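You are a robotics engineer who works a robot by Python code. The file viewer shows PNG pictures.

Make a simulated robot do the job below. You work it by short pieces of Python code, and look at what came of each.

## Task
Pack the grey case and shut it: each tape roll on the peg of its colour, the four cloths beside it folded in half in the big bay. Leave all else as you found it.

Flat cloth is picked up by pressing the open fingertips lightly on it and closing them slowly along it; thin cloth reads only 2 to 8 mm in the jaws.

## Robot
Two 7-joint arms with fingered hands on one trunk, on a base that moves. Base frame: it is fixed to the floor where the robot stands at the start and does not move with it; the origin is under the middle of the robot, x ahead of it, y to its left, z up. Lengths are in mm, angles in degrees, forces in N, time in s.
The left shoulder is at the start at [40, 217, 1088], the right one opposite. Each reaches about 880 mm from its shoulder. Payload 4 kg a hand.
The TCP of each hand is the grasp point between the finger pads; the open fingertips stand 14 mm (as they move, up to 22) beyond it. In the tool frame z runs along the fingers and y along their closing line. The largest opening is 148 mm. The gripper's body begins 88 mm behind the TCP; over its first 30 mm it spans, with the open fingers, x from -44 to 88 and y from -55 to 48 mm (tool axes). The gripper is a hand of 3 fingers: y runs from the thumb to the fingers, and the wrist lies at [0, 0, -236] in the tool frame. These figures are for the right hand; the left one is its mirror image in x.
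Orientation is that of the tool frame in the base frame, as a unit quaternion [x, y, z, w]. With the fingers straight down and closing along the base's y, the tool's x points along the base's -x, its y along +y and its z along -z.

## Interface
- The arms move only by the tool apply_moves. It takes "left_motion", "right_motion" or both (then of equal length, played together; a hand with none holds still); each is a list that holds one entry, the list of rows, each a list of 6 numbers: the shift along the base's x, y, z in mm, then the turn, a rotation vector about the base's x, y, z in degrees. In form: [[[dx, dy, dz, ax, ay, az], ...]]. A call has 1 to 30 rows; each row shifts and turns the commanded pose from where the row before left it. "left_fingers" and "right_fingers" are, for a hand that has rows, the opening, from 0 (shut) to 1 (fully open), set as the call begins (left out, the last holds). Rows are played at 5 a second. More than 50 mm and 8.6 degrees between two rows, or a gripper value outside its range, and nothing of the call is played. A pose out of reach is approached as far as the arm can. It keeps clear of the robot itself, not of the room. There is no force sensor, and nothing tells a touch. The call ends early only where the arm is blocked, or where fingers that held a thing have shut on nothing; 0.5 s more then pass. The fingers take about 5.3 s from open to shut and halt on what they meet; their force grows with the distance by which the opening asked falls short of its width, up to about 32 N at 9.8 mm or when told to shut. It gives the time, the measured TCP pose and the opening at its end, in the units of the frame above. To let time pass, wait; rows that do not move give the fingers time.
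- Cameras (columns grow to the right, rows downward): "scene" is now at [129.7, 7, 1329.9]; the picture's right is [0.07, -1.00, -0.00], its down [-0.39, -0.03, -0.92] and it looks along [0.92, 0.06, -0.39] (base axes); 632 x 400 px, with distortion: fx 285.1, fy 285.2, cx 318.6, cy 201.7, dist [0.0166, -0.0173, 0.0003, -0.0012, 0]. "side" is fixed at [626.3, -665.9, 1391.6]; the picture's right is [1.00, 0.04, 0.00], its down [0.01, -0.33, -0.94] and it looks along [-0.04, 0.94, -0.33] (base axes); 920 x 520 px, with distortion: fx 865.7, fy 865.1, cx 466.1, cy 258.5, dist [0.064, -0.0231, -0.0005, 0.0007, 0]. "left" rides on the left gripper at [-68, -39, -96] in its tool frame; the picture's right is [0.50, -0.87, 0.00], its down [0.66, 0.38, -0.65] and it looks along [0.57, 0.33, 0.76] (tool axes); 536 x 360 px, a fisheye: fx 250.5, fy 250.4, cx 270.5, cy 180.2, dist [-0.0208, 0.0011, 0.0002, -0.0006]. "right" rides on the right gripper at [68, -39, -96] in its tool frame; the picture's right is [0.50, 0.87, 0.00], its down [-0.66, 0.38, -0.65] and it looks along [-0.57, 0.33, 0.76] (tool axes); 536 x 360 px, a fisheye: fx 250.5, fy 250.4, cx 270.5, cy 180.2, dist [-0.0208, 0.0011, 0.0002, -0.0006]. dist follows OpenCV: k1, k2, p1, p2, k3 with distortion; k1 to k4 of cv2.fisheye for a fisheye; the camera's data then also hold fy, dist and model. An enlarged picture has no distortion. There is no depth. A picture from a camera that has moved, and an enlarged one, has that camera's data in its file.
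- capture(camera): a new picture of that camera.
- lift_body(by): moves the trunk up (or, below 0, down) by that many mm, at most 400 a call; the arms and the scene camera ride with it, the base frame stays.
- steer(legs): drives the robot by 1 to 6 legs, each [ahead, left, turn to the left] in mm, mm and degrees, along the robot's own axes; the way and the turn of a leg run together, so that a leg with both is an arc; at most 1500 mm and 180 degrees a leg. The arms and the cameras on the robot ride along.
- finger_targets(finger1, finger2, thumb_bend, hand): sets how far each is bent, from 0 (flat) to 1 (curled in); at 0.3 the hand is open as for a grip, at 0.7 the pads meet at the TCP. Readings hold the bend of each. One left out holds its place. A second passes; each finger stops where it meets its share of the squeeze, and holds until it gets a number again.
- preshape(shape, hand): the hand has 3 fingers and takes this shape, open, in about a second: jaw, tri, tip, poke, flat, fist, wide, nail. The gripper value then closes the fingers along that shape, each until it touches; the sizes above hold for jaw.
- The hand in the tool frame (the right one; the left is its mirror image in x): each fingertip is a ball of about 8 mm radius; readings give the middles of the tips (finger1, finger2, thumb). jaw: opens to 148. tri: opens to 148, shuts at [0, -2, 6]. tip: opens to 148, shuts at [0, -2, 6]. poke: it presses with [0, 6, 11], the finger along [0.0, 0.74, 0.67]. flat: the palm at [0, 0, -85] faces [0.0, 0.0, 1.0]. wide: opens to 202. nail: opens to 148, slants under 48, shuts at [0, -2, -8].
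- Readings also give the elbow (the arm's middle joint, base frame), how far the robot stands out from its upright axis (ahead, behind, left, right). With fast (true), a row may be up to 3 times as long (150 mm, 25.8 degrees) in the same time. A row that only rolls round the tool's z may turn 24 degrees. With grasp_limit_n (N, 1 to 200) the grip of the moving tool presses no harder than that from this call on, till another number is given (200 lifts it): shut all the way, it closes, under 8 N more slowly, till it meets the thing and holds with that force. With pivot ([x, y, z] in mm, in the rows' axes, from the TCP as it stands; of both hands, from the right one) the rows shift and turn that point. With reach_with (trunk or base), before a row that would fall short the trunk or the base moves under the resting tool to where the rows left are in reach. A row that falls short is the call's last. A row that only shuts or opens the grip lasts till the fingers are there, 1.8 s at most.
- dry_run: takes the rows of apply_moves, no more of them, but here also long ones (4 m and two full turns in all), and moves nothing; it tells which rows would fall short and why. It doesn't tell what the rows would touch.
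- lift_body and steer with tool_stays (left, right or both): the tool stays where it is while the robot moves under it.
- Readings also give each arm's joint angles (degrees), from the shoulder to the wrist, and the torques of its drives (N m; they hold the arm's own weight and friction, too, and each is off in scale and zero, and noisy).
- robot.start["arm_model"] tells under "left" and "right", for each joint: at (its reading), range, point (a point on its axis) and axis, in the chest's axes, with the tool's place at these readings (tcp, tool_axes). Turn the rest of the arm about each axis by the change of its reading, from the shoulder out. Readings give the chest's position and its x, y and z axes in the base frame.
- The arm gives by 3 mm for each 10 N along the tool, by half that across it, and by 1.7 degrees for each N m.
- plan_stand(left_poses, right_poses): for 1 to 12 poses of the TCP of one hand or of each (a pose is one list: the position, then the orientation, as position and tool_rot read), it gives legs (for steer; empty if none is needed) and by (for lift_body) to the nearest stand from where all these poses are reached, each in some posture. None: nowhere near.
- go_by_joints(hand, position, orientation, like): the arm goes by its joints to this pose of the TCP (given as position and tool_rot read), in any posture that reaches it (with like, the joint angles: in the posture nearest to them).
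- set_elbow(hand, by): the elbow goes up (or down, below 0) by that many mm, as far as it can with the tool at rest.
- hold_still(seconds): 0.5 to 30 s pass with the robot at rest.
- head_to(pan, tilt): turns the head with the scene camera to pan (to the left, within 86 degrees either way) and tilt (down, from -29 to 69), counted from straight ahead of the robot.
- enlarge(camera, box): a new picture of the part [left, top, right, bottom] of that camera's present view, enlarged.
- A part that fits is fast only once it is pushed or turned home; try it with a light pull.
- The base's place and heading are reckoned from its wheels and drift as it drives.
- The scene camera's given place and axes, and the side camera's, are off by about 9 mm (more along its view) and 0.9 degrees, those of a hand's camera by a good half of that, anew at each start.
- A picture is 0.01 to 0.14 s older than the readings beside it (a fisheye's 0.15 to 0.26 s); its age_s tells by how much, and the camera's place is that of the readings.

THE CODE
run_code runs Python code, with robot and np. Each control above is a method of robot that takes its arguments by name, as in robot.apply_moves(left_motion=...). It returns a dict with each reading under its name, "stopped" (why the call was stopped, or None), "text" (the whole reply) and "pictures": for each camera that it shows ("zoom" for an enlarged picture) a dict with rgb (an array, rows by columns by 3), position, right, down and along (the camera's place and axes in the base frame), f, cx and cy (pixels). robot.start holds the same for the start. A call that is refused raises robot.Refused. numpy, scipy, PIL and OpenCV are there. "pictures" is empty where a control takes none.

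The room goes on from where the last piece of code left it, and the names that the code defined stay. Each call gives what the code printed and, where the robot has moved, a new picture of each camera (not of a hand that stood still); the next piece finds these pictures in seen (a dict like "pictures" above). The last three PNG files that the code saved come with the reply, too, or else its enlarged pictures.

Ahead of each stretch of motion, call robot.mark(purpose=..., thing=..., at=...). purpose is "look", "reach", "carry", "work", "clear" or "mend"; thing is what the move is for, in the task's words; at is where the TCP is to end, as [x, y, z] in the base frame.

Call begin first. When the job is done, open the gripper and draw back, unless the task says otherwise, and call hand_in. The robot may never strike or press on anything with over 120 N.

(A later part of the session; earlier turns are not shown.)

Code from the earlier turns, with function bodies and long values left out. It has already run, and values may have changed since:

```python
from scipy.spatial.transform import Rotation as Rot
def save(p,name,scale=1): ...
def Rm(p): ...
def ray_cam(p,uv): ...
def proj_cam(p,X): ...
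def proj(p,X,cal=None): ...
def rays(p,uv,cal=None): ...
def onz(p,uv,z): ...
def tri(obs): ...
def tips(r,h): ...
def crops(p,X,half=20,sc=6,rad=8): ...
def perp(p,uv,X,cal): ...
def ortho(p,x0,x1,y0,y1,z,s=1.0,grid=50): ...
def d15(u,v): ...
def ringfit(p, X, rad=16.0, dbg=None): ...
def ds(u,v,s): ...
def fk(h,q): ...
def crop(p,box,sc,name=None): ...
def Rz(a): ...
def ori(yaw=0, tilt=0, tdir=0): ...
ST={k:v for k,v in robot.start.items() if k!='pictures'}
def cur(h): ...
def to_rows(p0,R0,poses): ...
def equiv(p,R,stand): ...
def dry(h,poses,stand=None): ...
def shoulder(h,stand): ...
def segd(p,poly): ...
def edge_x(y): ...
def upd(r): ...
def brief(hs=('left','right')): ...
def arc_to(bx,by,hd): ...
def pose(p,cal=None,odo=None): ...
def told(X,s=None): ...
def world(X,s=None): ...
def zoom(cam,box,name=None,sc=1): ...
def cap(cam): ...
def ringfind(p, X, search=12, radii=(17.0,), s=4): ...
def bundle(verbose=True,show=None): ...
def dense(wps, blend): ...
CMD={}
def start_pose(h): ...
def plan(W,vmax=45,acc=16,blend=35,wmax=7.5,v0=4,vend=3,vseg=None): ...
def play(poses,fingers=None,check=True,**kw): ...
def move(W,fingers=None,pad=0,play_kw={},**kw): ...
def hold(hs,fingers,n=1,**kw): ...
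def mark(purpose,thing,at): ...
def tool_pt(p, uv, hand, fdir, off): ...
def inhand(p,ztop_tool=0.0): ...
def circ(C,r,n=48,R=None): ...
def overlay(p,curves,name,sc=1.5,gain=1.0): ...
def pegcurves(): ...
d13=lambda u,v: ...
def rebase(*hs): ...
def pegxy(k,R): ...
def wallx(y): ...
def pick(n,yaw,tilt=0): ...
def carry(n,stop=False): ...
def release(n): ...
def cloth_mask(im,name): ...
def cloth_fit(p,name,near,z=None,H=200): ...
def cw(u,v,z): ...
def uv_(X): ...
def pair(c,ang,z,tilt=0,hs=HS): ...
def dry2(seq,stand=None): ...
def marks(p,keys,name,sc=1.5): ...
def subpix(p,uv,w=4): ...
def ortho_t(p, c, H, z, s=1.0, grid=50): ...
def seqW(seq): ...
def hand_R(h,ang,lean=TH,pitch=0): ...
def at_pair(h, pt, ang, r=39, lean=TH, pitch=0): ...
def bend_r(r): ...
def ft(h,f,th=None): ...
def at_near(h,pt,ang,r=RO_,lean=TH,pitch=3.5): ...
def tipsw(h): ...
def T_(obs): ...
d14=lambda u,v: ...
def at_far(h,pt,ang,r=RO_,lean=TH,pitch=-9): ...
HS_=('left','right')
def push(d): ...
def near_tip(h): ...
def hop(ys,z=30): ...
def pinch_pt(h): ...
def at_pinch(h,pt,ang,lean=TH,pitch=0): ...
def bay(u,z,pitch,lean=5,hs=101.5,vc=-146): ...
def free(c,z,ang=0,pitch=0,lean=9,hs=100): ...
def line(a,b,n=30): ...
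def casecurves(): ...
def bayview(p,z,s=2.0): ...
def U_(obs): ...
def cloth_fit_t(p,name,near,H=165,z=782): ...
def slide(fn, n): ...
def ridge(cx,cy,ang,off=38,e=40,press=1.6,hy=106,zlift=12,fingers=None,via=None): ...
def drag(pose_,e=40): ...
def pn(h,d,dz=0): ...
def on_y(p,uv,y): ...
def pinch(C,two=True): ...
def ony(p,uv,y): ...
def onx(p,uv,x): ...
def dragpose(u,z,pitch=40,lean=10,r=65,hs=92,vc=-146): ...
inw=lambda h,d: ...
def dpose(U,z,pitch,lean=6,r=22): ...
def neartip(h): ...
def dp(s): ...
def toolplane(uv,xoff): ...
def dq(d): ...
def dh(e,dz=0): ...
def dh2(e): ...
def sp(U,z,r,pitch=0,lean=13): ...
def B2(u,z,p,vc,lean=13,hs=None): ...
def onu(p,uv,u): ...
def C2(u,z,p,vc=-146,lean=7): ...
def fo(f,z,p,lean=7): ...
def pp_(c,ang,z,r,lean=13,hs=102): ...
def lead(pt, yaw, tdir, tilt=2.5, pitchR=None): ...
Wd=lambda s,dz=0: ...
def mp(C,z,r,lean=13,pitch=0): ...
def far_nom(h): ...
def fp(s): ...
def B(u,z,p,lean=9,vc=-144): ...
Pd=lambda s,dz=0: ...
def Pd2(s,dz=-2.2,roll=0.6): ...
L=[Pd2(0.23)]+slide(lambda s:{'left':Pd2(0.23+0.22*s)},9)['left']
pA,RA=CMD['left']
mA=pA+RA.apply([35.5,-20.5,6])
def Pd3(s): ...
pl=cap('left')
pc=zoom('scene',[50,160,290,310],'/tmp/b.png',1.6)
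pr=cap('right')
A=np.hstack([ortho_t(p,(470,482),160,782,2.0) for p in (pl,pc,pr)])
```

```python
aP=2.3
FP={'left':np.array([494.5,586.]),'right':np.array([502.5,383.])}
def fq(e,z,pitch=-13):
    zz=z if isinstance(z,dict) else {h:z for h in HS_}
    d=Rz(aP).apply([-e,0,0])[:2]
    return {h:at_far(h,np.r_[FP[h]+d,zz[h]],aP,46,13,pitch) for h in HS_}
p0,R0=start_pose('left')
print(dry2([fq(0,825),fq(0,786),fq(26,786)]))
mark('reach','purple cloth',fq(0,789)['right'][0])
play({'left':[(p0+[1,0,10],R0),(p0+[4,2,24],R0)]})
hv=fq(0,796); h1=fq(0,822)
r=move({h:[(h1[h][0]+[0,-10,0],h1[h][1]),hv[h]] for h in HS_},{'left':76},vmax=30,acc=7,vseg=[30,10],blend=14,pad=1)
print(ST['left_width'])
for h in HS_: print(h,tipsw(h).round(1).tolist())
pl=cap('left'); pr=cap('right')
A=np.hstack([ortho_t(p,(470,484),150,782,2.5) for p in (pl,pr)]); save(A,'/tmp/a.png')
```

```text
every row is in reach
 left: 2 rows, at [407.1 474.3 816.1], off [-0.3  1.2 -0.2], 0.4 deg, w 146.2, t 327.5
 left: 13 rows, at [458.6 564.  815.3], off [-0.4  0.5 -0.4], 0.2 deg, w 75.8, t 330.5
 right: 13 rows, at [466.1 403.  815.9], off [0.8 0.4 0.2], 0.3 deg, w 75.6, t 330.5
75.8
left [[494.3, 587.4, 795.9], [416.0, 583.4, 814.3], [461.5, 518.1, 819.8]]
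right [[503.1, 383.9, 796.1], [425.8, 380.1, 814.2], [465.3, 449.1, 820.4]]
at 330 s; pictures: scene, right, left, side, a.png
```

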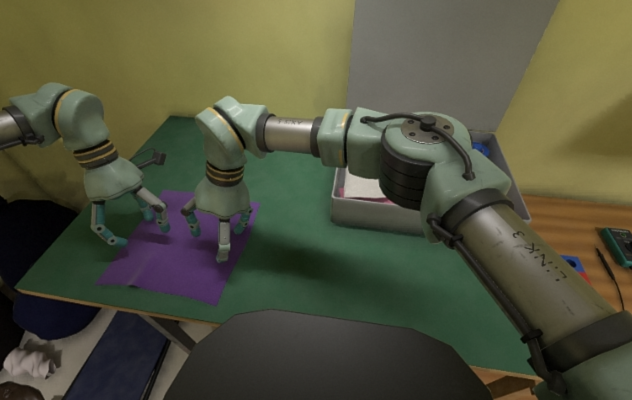

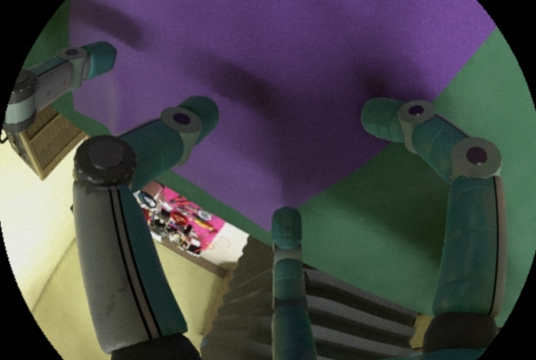

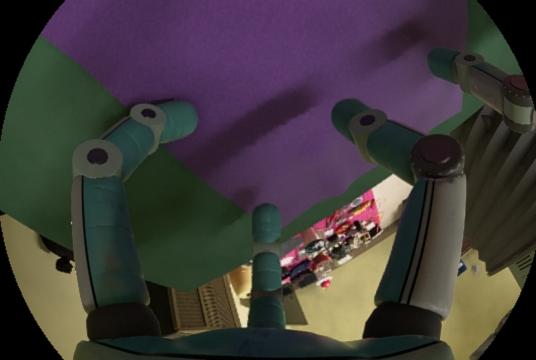

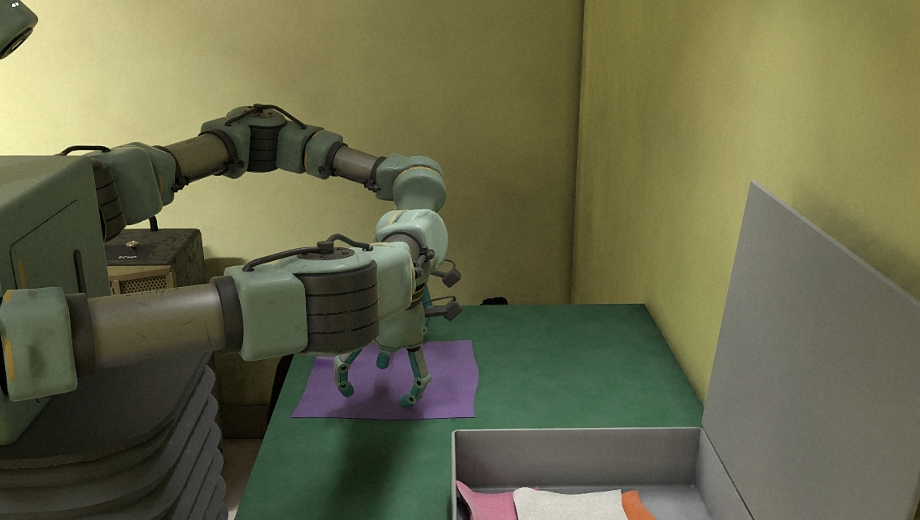

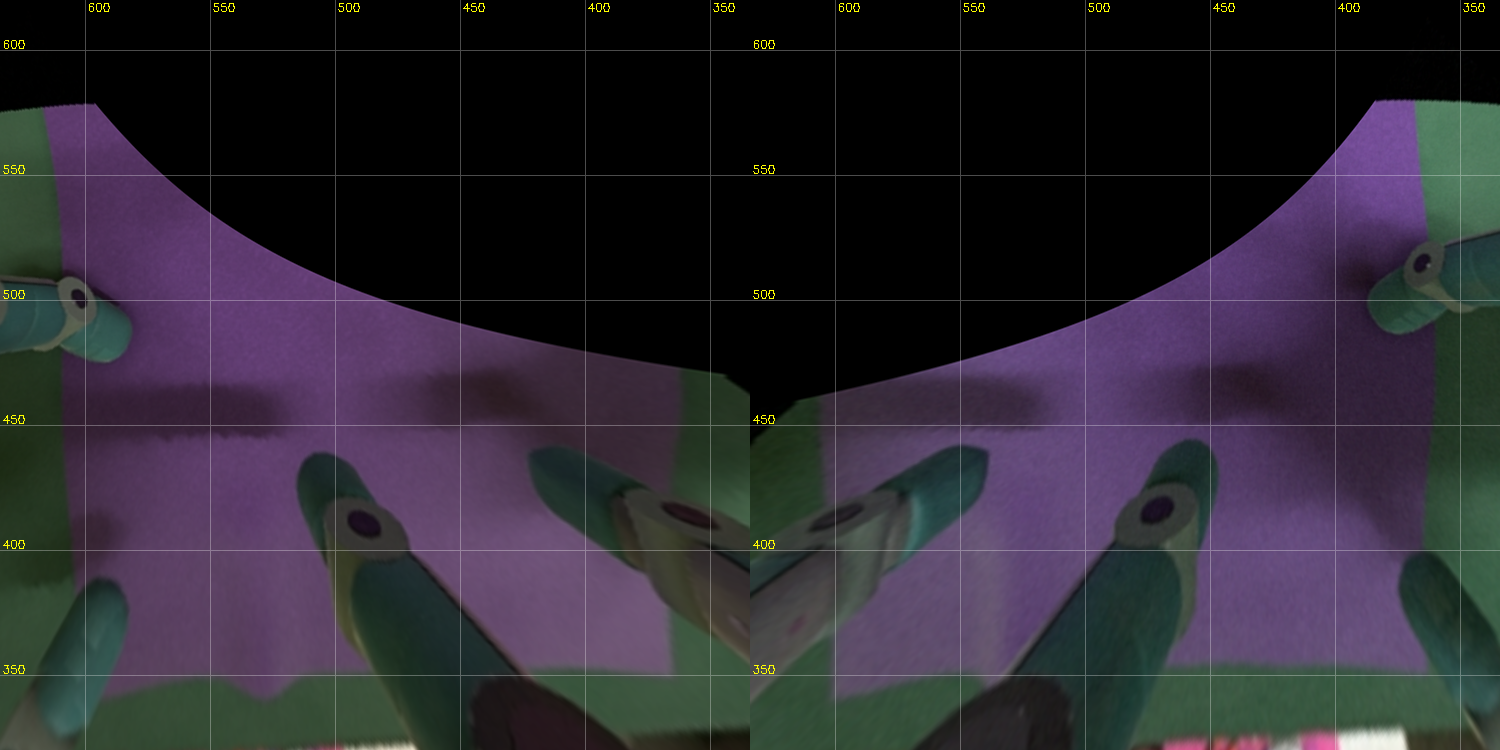

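```python
mark('work','purple cloth',fq(26,786.3)['right'][0])
r=move(seqW([fq(0,786.3)]),vmax=5)
for h in HS_: print(h,tipsw(h).round(1).tolist())
dv={h:ST[h+'_position'][2]-CMD[h][0][2] for h in HS_}
ZZ={h:786.3-max(0,2.8-dv[h]) for h in HS_}; print(dv,ZZ)
r=play(slide(lambda s:fq(26*s,{h:786.3+(ZZ[h]-786.3)*min(1,s*30) for h in HS_}),9))
for h in HS_: print(h,tipsw(h).round(1).tolist())
pl=cap('left'); pr=cap('right')
A=np.hstack([ortho_t(p,(470,484),150,782,2.5) for p in (pl,pr)]); save(A,'/tmp/a.png')
pc=zoom('scene',[80,185,280,310],'/tmp/b.png',2)
zs=zoom('side',[285,355,485,430],'/tmp/c.png',1.6)
```

```text
left: 2 rows, at [459.6 564.8 808. ], off [0.6 1.3 2. ], 0.7 deg, w 75.2, t 331.4
 right: 2 rows, at [466.4 402.7 807.8], off [1.1 0.1 1.8], 0.5 deg, w 75.1, t 331.4
left [[494.1, 588.6, 789.9], [417.0, 584.1, 806.8], [462.6, 518.9, 812.3]]
right [[502.0, 384.9, 790.3], [426.1, 379.8, 805.9], [465.6, 448.8, 812.2]]
{'left': np.float64(2.001199472185931), 'right': np.float64(1.8011994721858855)} {'left': np.float64(785.5011994721859), 'right': np.float64(785.3011994721859)}
 left: 9 rows, at [434.4 563.8 807.1], off [1.3 1.3 1.9], 0.9 deg, w 73.4, t 333.9
 right: 9 rows, at [441.1 402.3 806.8], off [1.7 0.8 1.8], 0.5 deg, w 72.9, t 333.9
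left [[465.6, 584.4, 790.1], [391.9, 583.3, 805.6], [437.1, 517.9, 811.4]]
right [[471.8, 381.7, 789.4], [400.7, 379.6, 804.9], [440.5, 448.5, 811.2]]
at 334 s; pictures: scene, right, left, side, a.png, b.png, c.png
```

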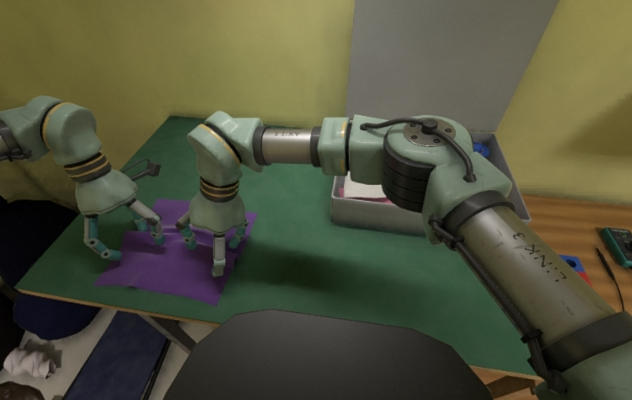

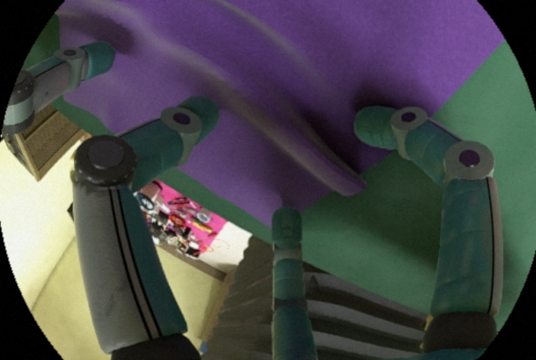

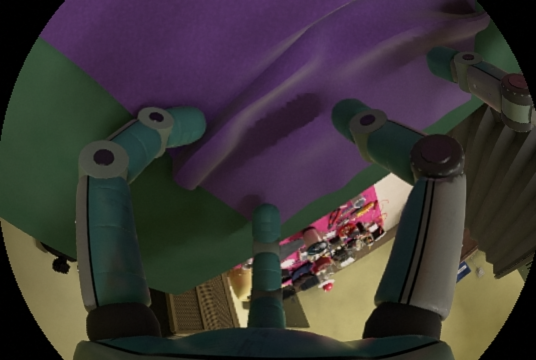

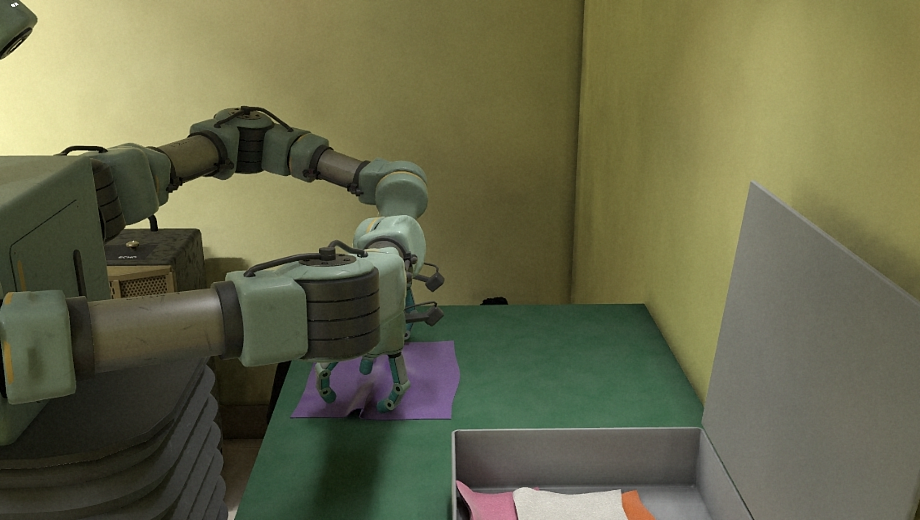

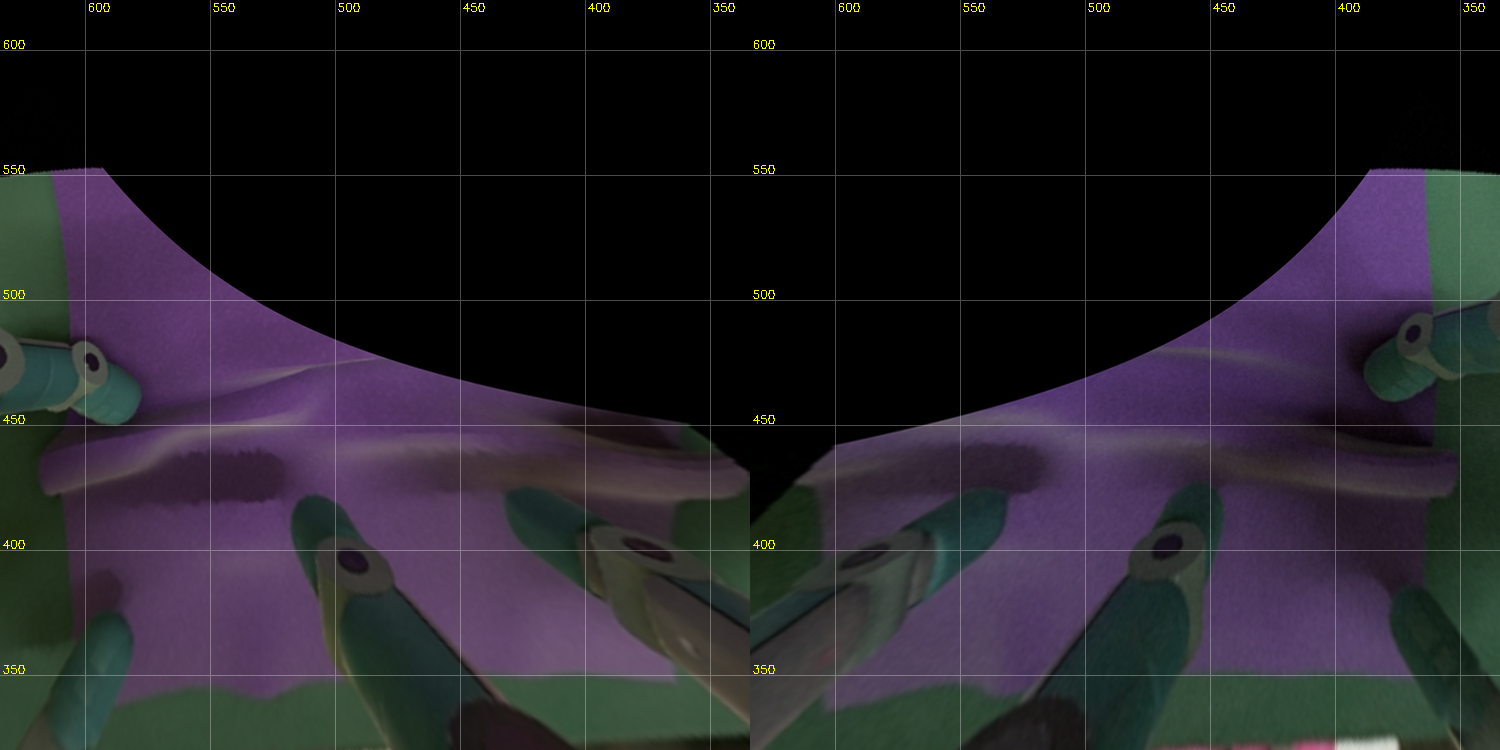

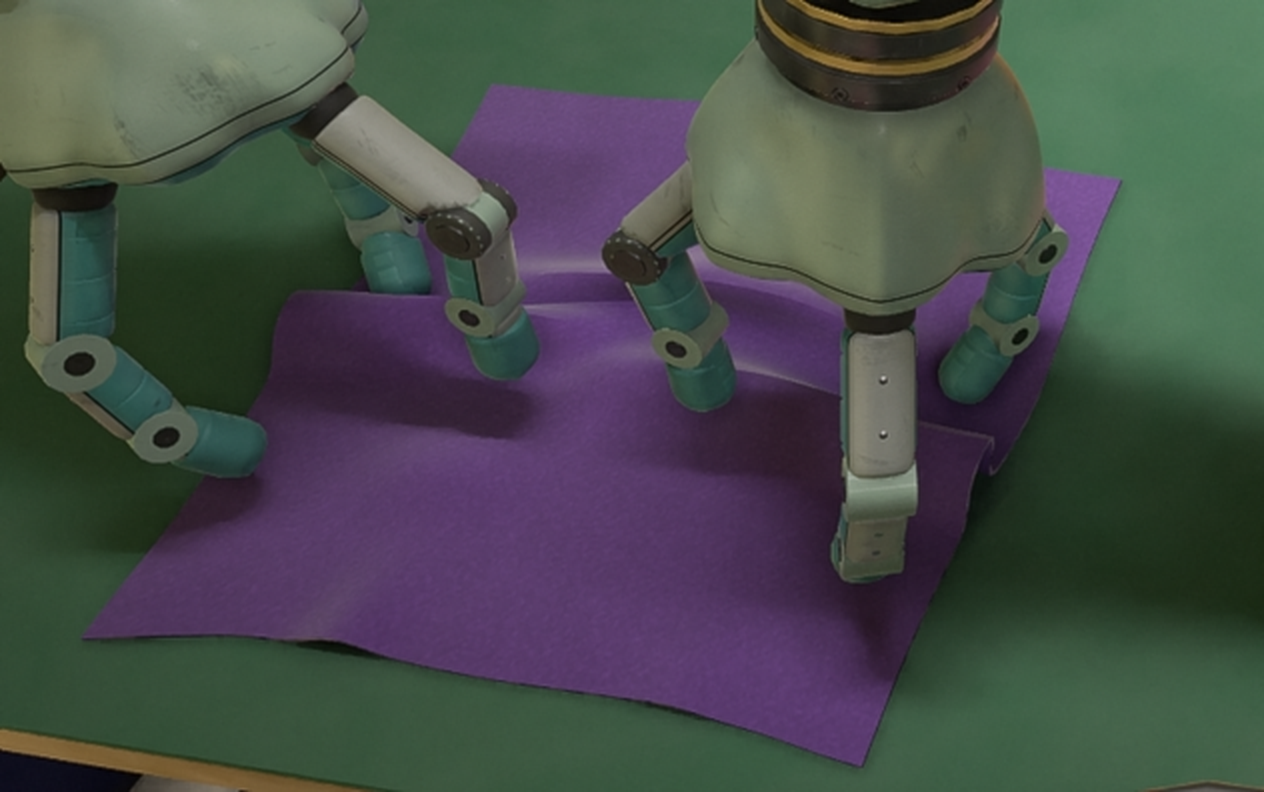

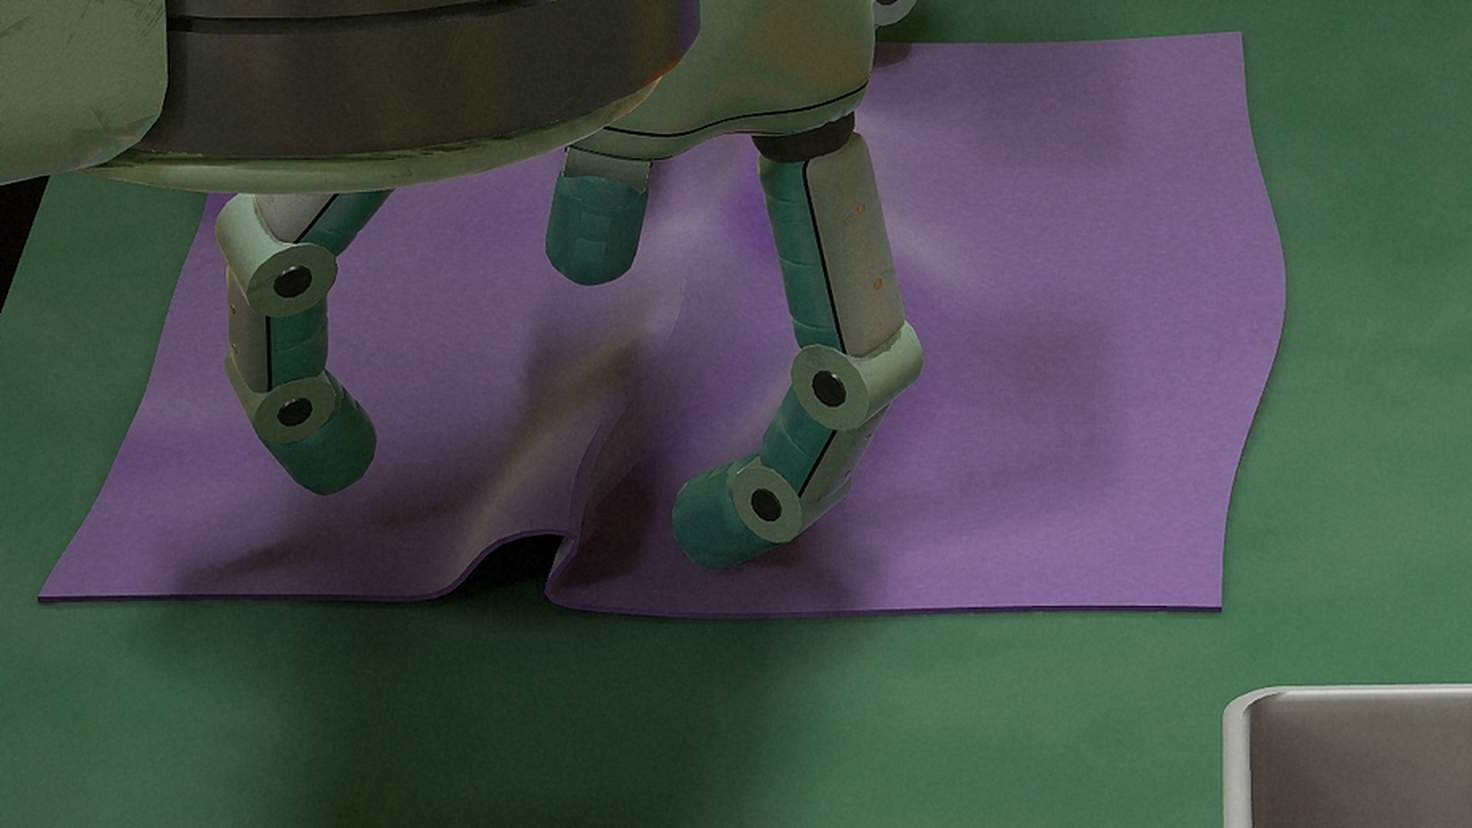

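```python
zl=zoom('left',[140,70,340,205],'/tmp/a.png',1.8)
pc2=zoom('scene',[105,210,175,254],'/tmp/b.png',1.8)
save(ortho_t(pc,(470,484),150,782,2.5),'/tmp/c.png')
```

```text
at 334 s; pictures: a.png, b.png, c.png
```

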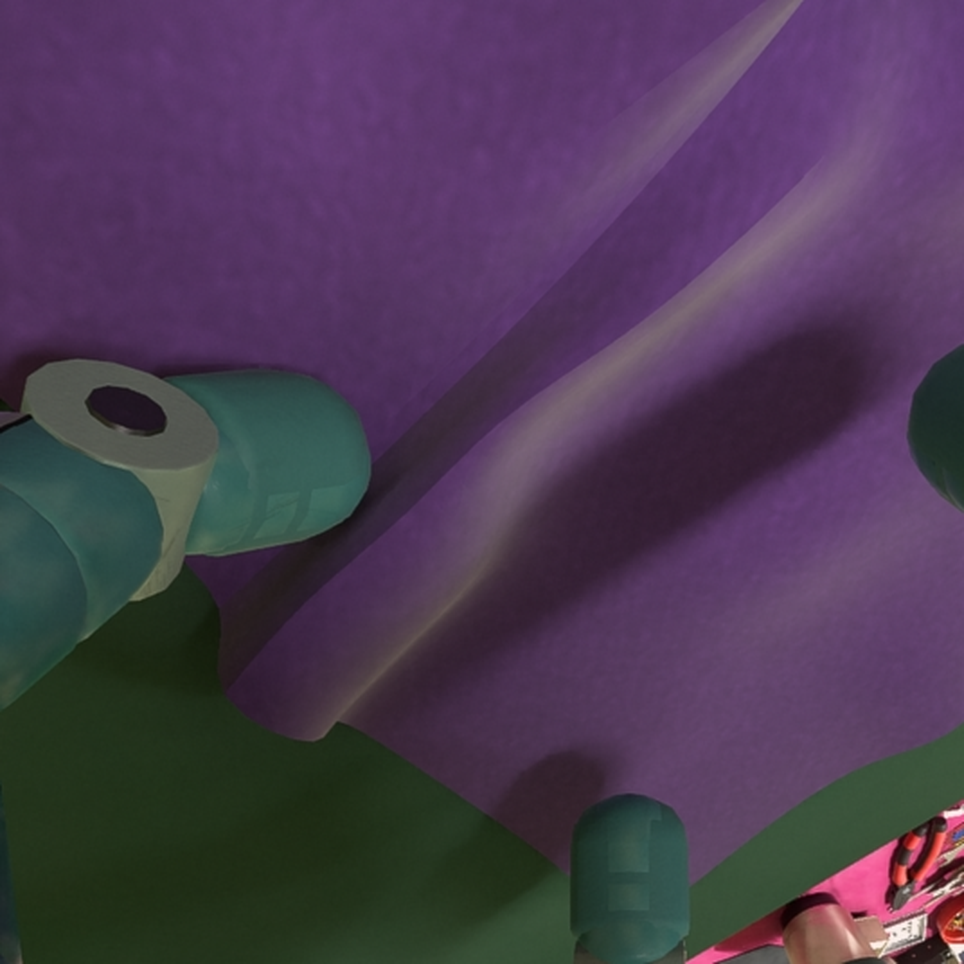

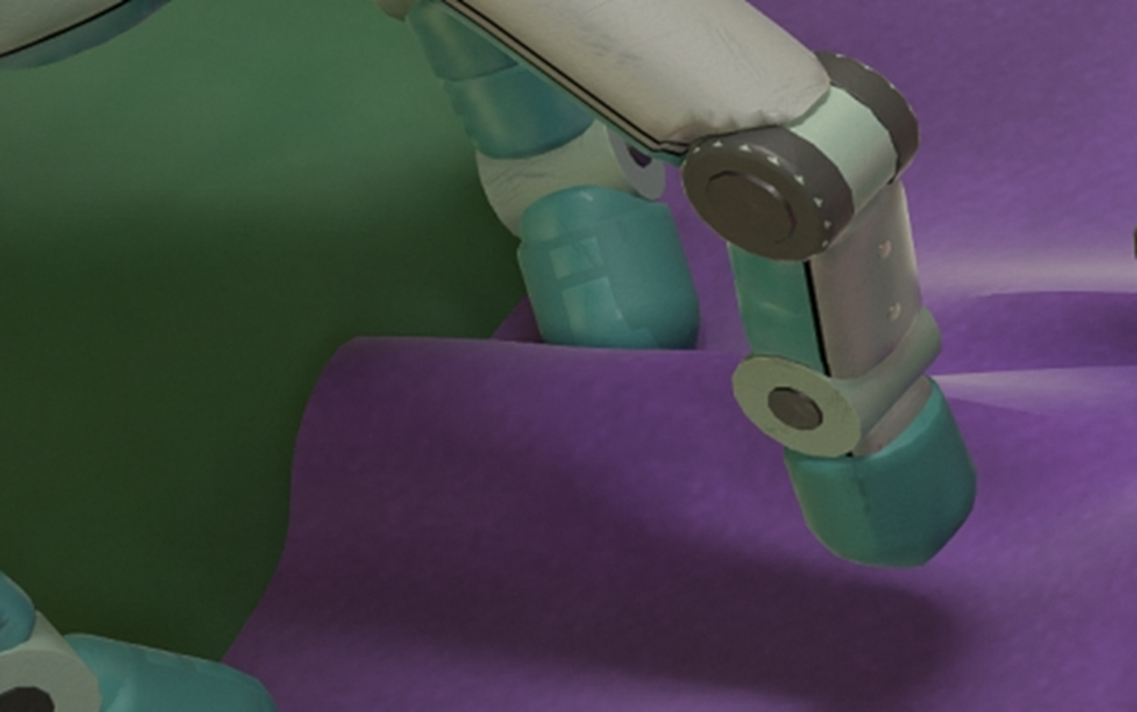

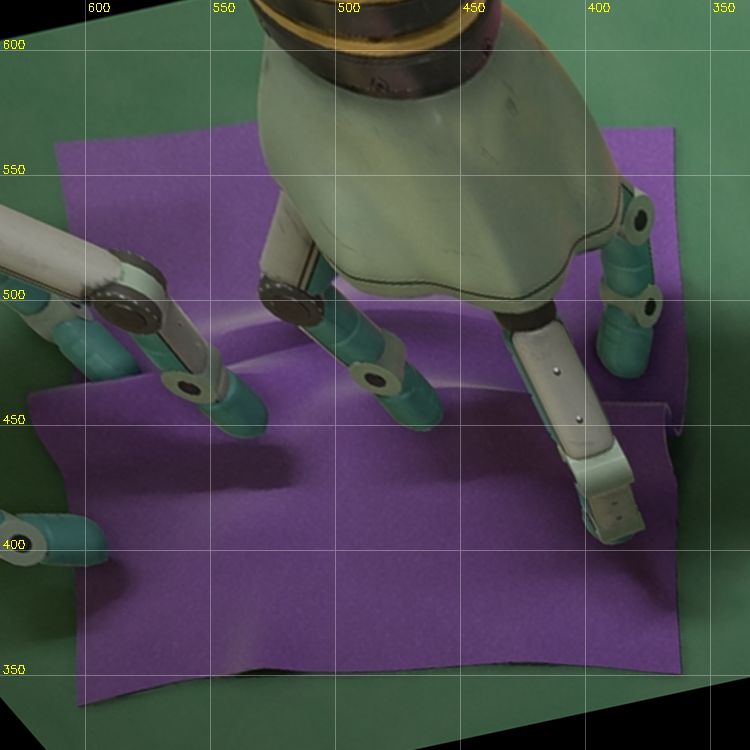

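```python
f=lambda q:np.array(q)/1.8
print(T_([(zl,f((228,692))),(pc2,f((350,338)))]),T_([(zl,f((318,740))),(pc2,f((300,420)))]))
for z in (795,799): print(z,[told(onz(zl,f(q),z)).round(0)[:2].tolist() for q in [(228,692),(318,740),(350,560),(440,620),(480,440),(540,450)]])
print([told(onz(zl,f(q),783)).round(0)[:2].tolist() for q in [(218,605),(340,720)]], [told(onz(pc2,f(q),783)).round(0)[:2].tolist() for q in [(275,580),(250,625)]])
```

```text
(array([451.7, 604.6, 802.2]), array([1., 1.])) (array([439. , 602.3, 802.5]), array([0.9, 0.9]))
795 [[446.0, 610.0], [432.0, 608.0], [453.0, 587.0], [438.0, 584.0], [457.0, 566.0], [451.0, 561.0]]
799 [[449.0, 608.0], [435.0, 605.0], [455.0, 585.0], [441.0, 582.0], [459.0, 565.0], [454.0, 561.0]]
[[450.0, 608.0], [423.0, 609.0]] [[426.0, 606.0], [420.0, 605.0]]
at 334 s; pictures: none, as the robot has not moved
```

```python
fr_=lambda e,z:{'right':fq(e,z)['right']}
mark('mend','purple cloth',fr_(-8,785.3)['right'][0])
r=play(slide(lambda s:fr_(26-33*s,785.3),8))
print(tipsw('right').round(1).tolist(),ST['right_fingertips'])
zs=zoom('side',[285,355,485,430],'/tmp/c.png',1.6)
pc=zoom('scene',[80,185,280,310]); save(ortho_t(pc,(470,484),150,782,2.5),'/tmp/b.png')
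```

```text
right: 8 rows, at [468.8 403.4 807.9], off [-3.5  0.5  2.9], 0.3 deg, w 74.5, t 335.9
[[504.2, 383.9, 789.5], [428.3, 380.8, 806.5], [468.4, 449.6, 812.2]] [[37.9, 22.5, 5.2], [-39.9, 22.9, 5.9], [0.3, -46.0, 5.8]]
at 336 s; pictures: scene, right, side, c.png, b.png
```

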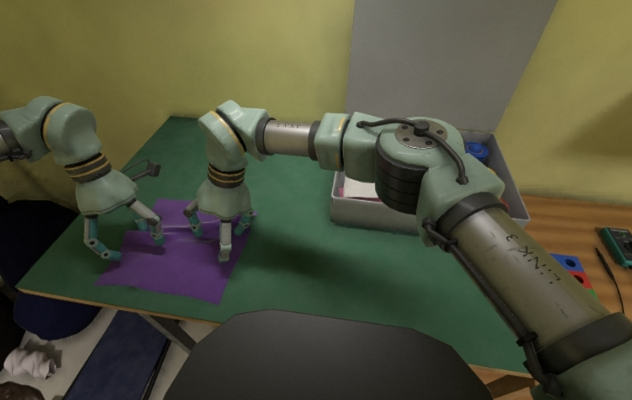

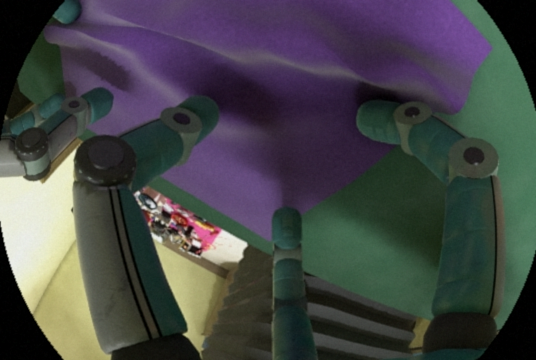

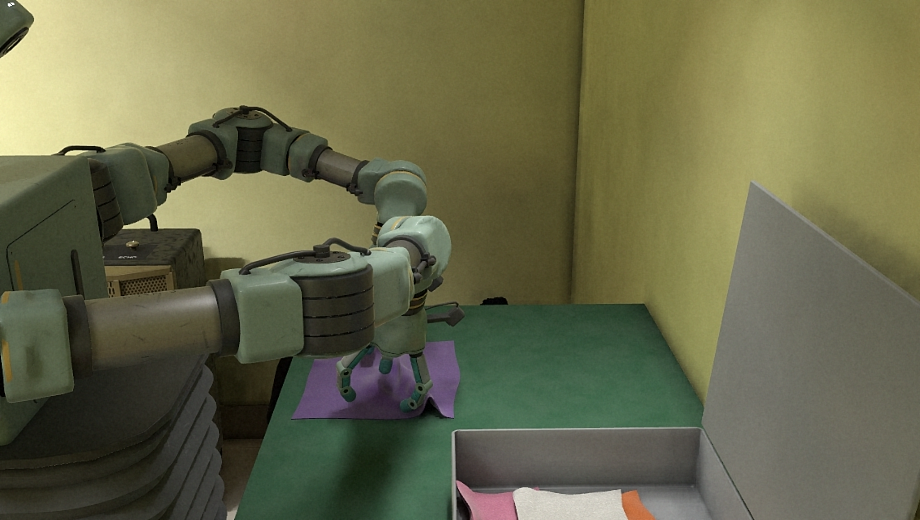

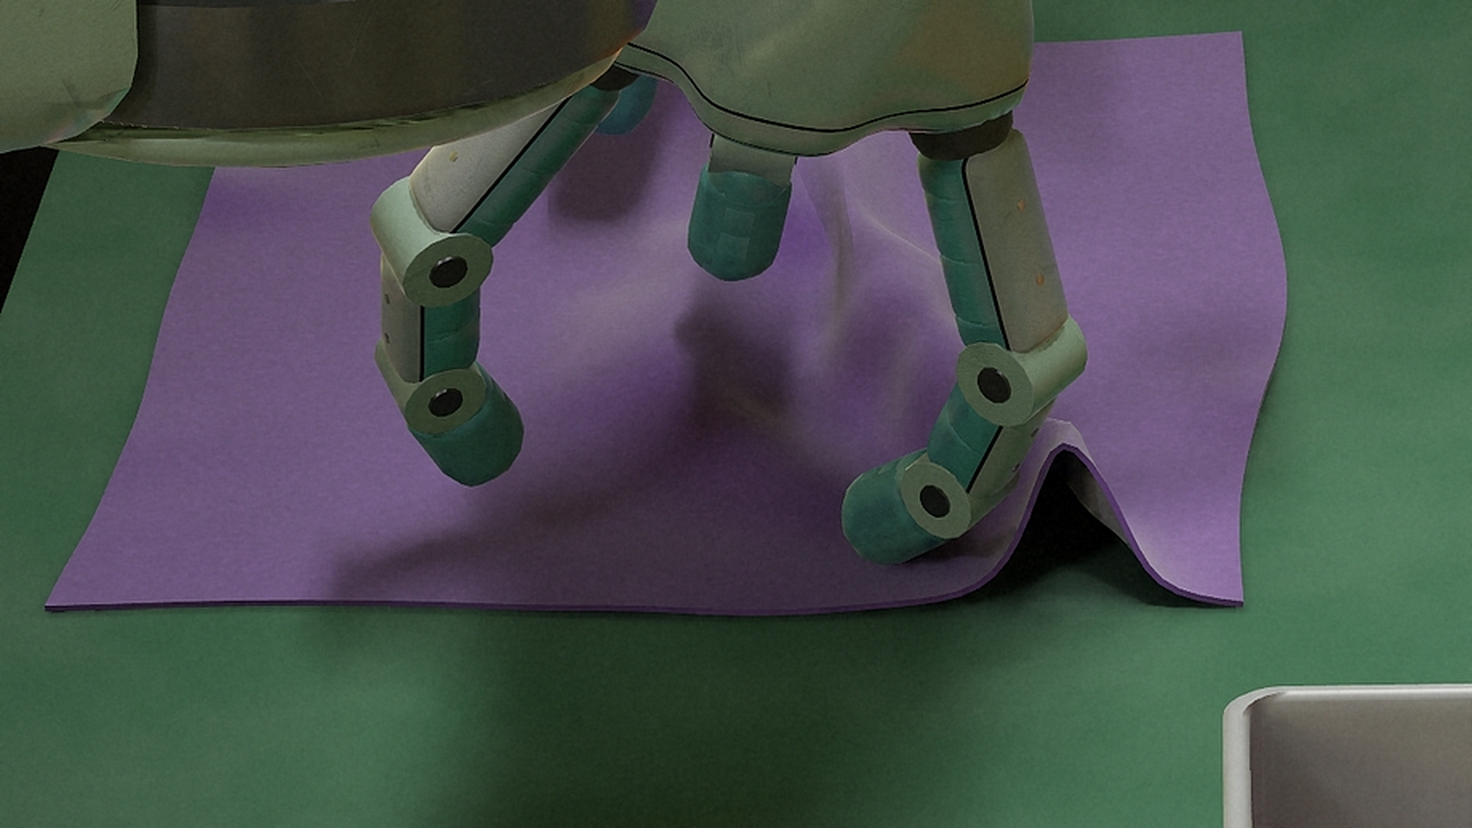

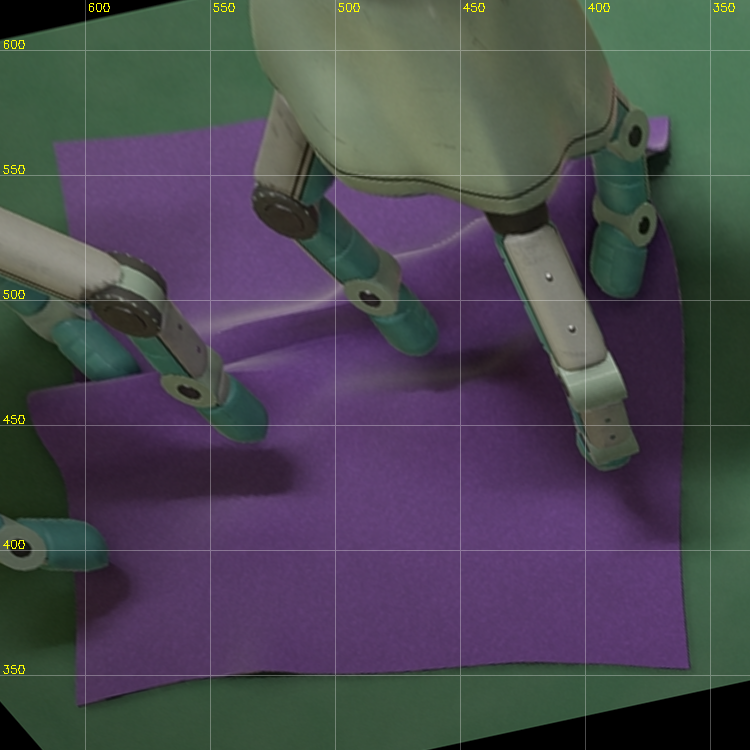

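```python
r=move(seqW([fr_(-3,797),fr_(-20,797),fr_(-20,785.8)]),vseg=[8,12,5],blend=4)
print(tipsw('right').round(1).tolist(),ST['right_fingertips'])
r=play(slide(lambda s:fr_(-20+25*s,785.5),9))
print(tipsw('right').round(1).tolist(),ST['right_fingertips'])
zs=zoom('side',[285,355,485,430],'/tmp/c.png',1.6)
pc=zoom('scene',[80,185,280,310]); save(ortho_t(pc,(470,484),150,782,2.5),'/tmp/b.png')
pl=cap('left'); pr=cap('right')
A=np.hstack([ortho_t(p,(470,484),150,782,2.5) for p in (pl,pr)]); save(A,'/tmp/a.png')
```

```text
right: 6 rows, at [487.2 402.7 808. ], off [ 1.9 -0.7  2.5], 0.3 deg, w 75.6, t 337.7
[[523.7, 383.9, 789.9], [446.7, 380.1, 806.2], [486.7, 448.9, 812.4]] [[38.8, 21.9, 5.1], [-39.9, 22.9, 5.9], [0.3, -46.0, 5.8]]
 right: 9 rows, at [462.7 402.5 807.5], off [2.3 0.1 2.3], 0.6 deg, w 73.8, t 340.2
[[495.6, 382.8, 789.8], [422.3, 379.8, 805.5], [462.1, 448.7, 811.9]] [[35.1, 22.8, 5.4], [-39.9, 22.9, 5.9], [0.3, -46.0, 5.8]]
at 340 s; pictures: scene, right, side, c.png, b.png, a.png
```

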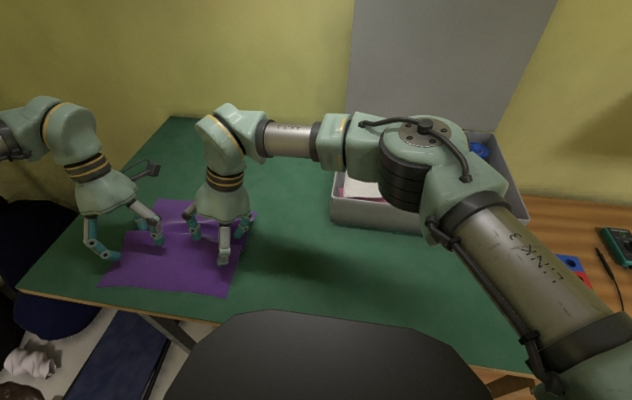

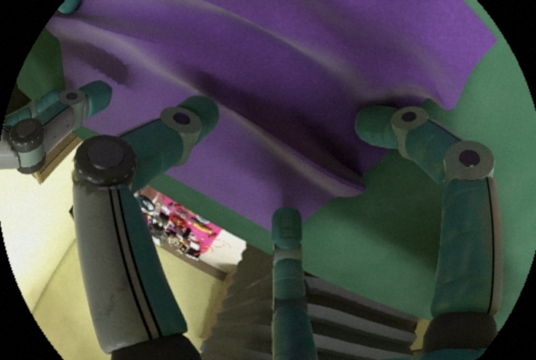

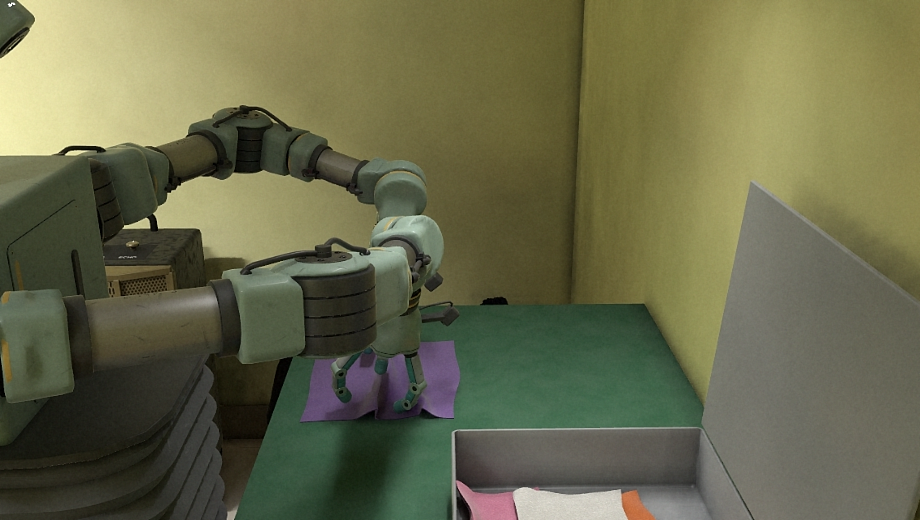

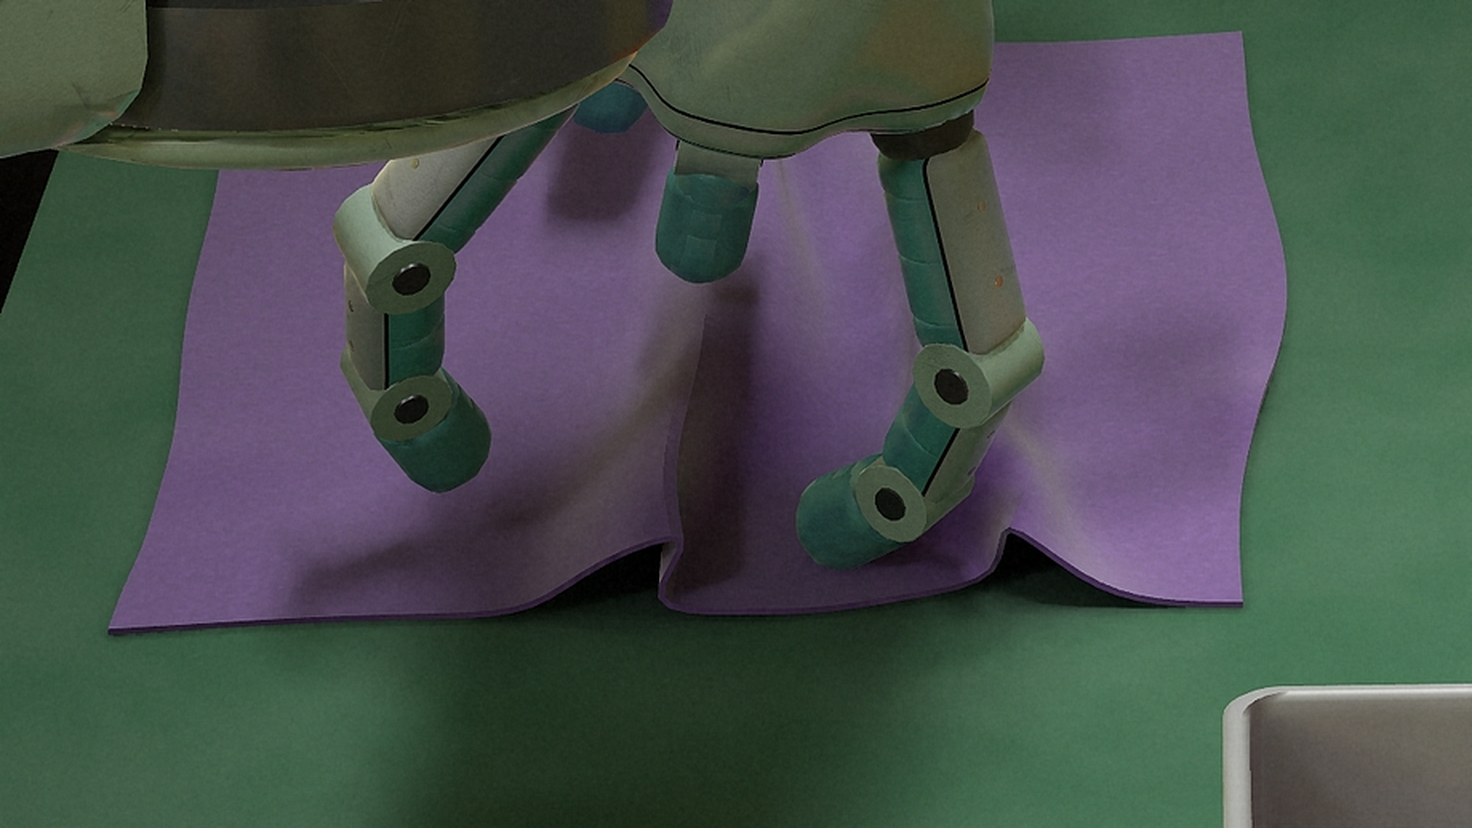

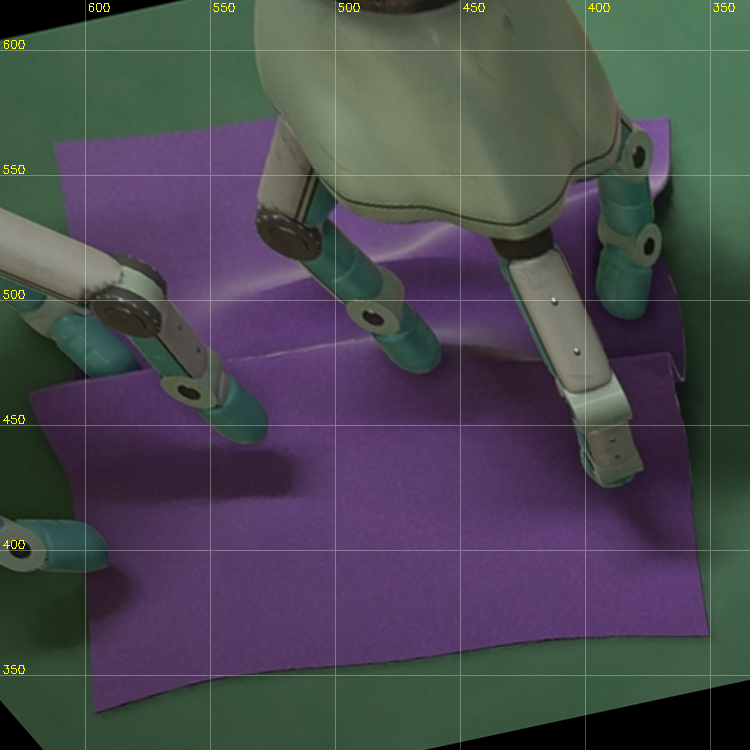

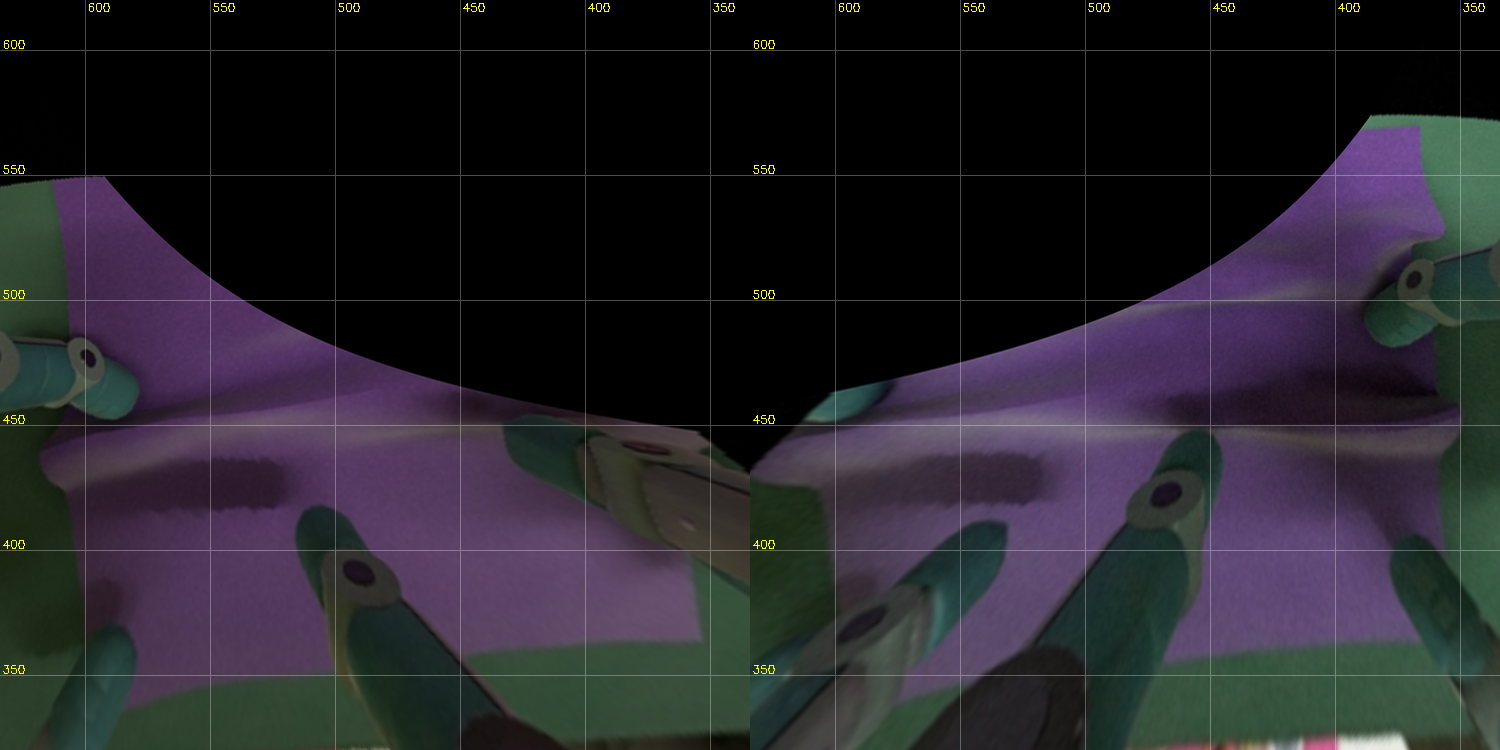

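```python
r=play(slide(lambda s:fr_(5+8*s,785.5),3))
print(tipsw('right').round(1).tolist())
aP=4.5
CW={'left':(451,583),'right':(468,386)}
a={h:(start_pose(h)[0]+[3,0,20],start_pose(h)[1]) for h in HS_}
g0=mp(CW,812,21)
mark('reach','purple cloth',mp(CW,790,21)['right'][0])
r=move(seqW([a,g0]),vseg=[12,24],blend=6)
ft('left',0.635,0.49); ft('right',0.635,0.49)
zs=zoom('side',[285,355,485,430],'/tmp/c.png',1.6)
pc=zoom('scene',[80,185,280,310]); 
pl=cap('left'); pr=cap('right')
A=np.hstack([ortho_t(p,(460,484),140,796,2.2) for p in (pl,pr,pc)]); save(A,'/tmp/a.png')
zl=zoom('left',[150,70,400,251]); zr=zoom('right',[140,70,390,251])
A=np.hstack([zl['rgb'],zr['rgb']]); save(A,'/tmp/b.png',1.7)
for h in HS_: print(h,tipsw(h).round(1).tolist())
```

```text
right: 3 rows, at [454.7 402.  809. ], off [ 2.3 -0.1  3.8], 0.7 deg, w 76.9, t 341.4
[[494.3, 381.5, 788.8], [414.2, 379.4, 806.9], [454.2, 448.2, 813.4]]
 left: 6 rows, at [451.1 575.  820.3], off [-0.6  0.9  0.1], 0.2 deg, w 76.3, t 343.4
 right: 6 rows, at [467.5 395.2 820.3], off [0.2 0.3 0.1], 0.2 deg, w 75.6, t 343.4
  left bend [0.63, 0.63, 0.49] tips [[-18.5, 11.0, 5.7], [18.2, 11.8, 6.0], [-0.1, -46.6, 6.0]] off [-0.7  0.9  0.1] pair z [812.2 811.9] t 344.3
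  right bend [0.63, 0.63, 0.49] tips [[18.0, 11.0, 6.0], [-17.8, 10.8, 6.0], [0.0, -47.0, 5.9]] off [0.3 0.3 0.2] pair z [812.1 812.1] t 345.3
left [[468.6, 585.9, 812.1], [432.0, 583.7, 811.9], [454.9, 528.4, 824.9]]
right [[486.3, 387.2, 812.1], [450.5, 384.7, 812.1], [464.1, 442.2, 825.2]]
at 345 s; pictures: scene, right, left, side, c.png, a.png, b.png
```

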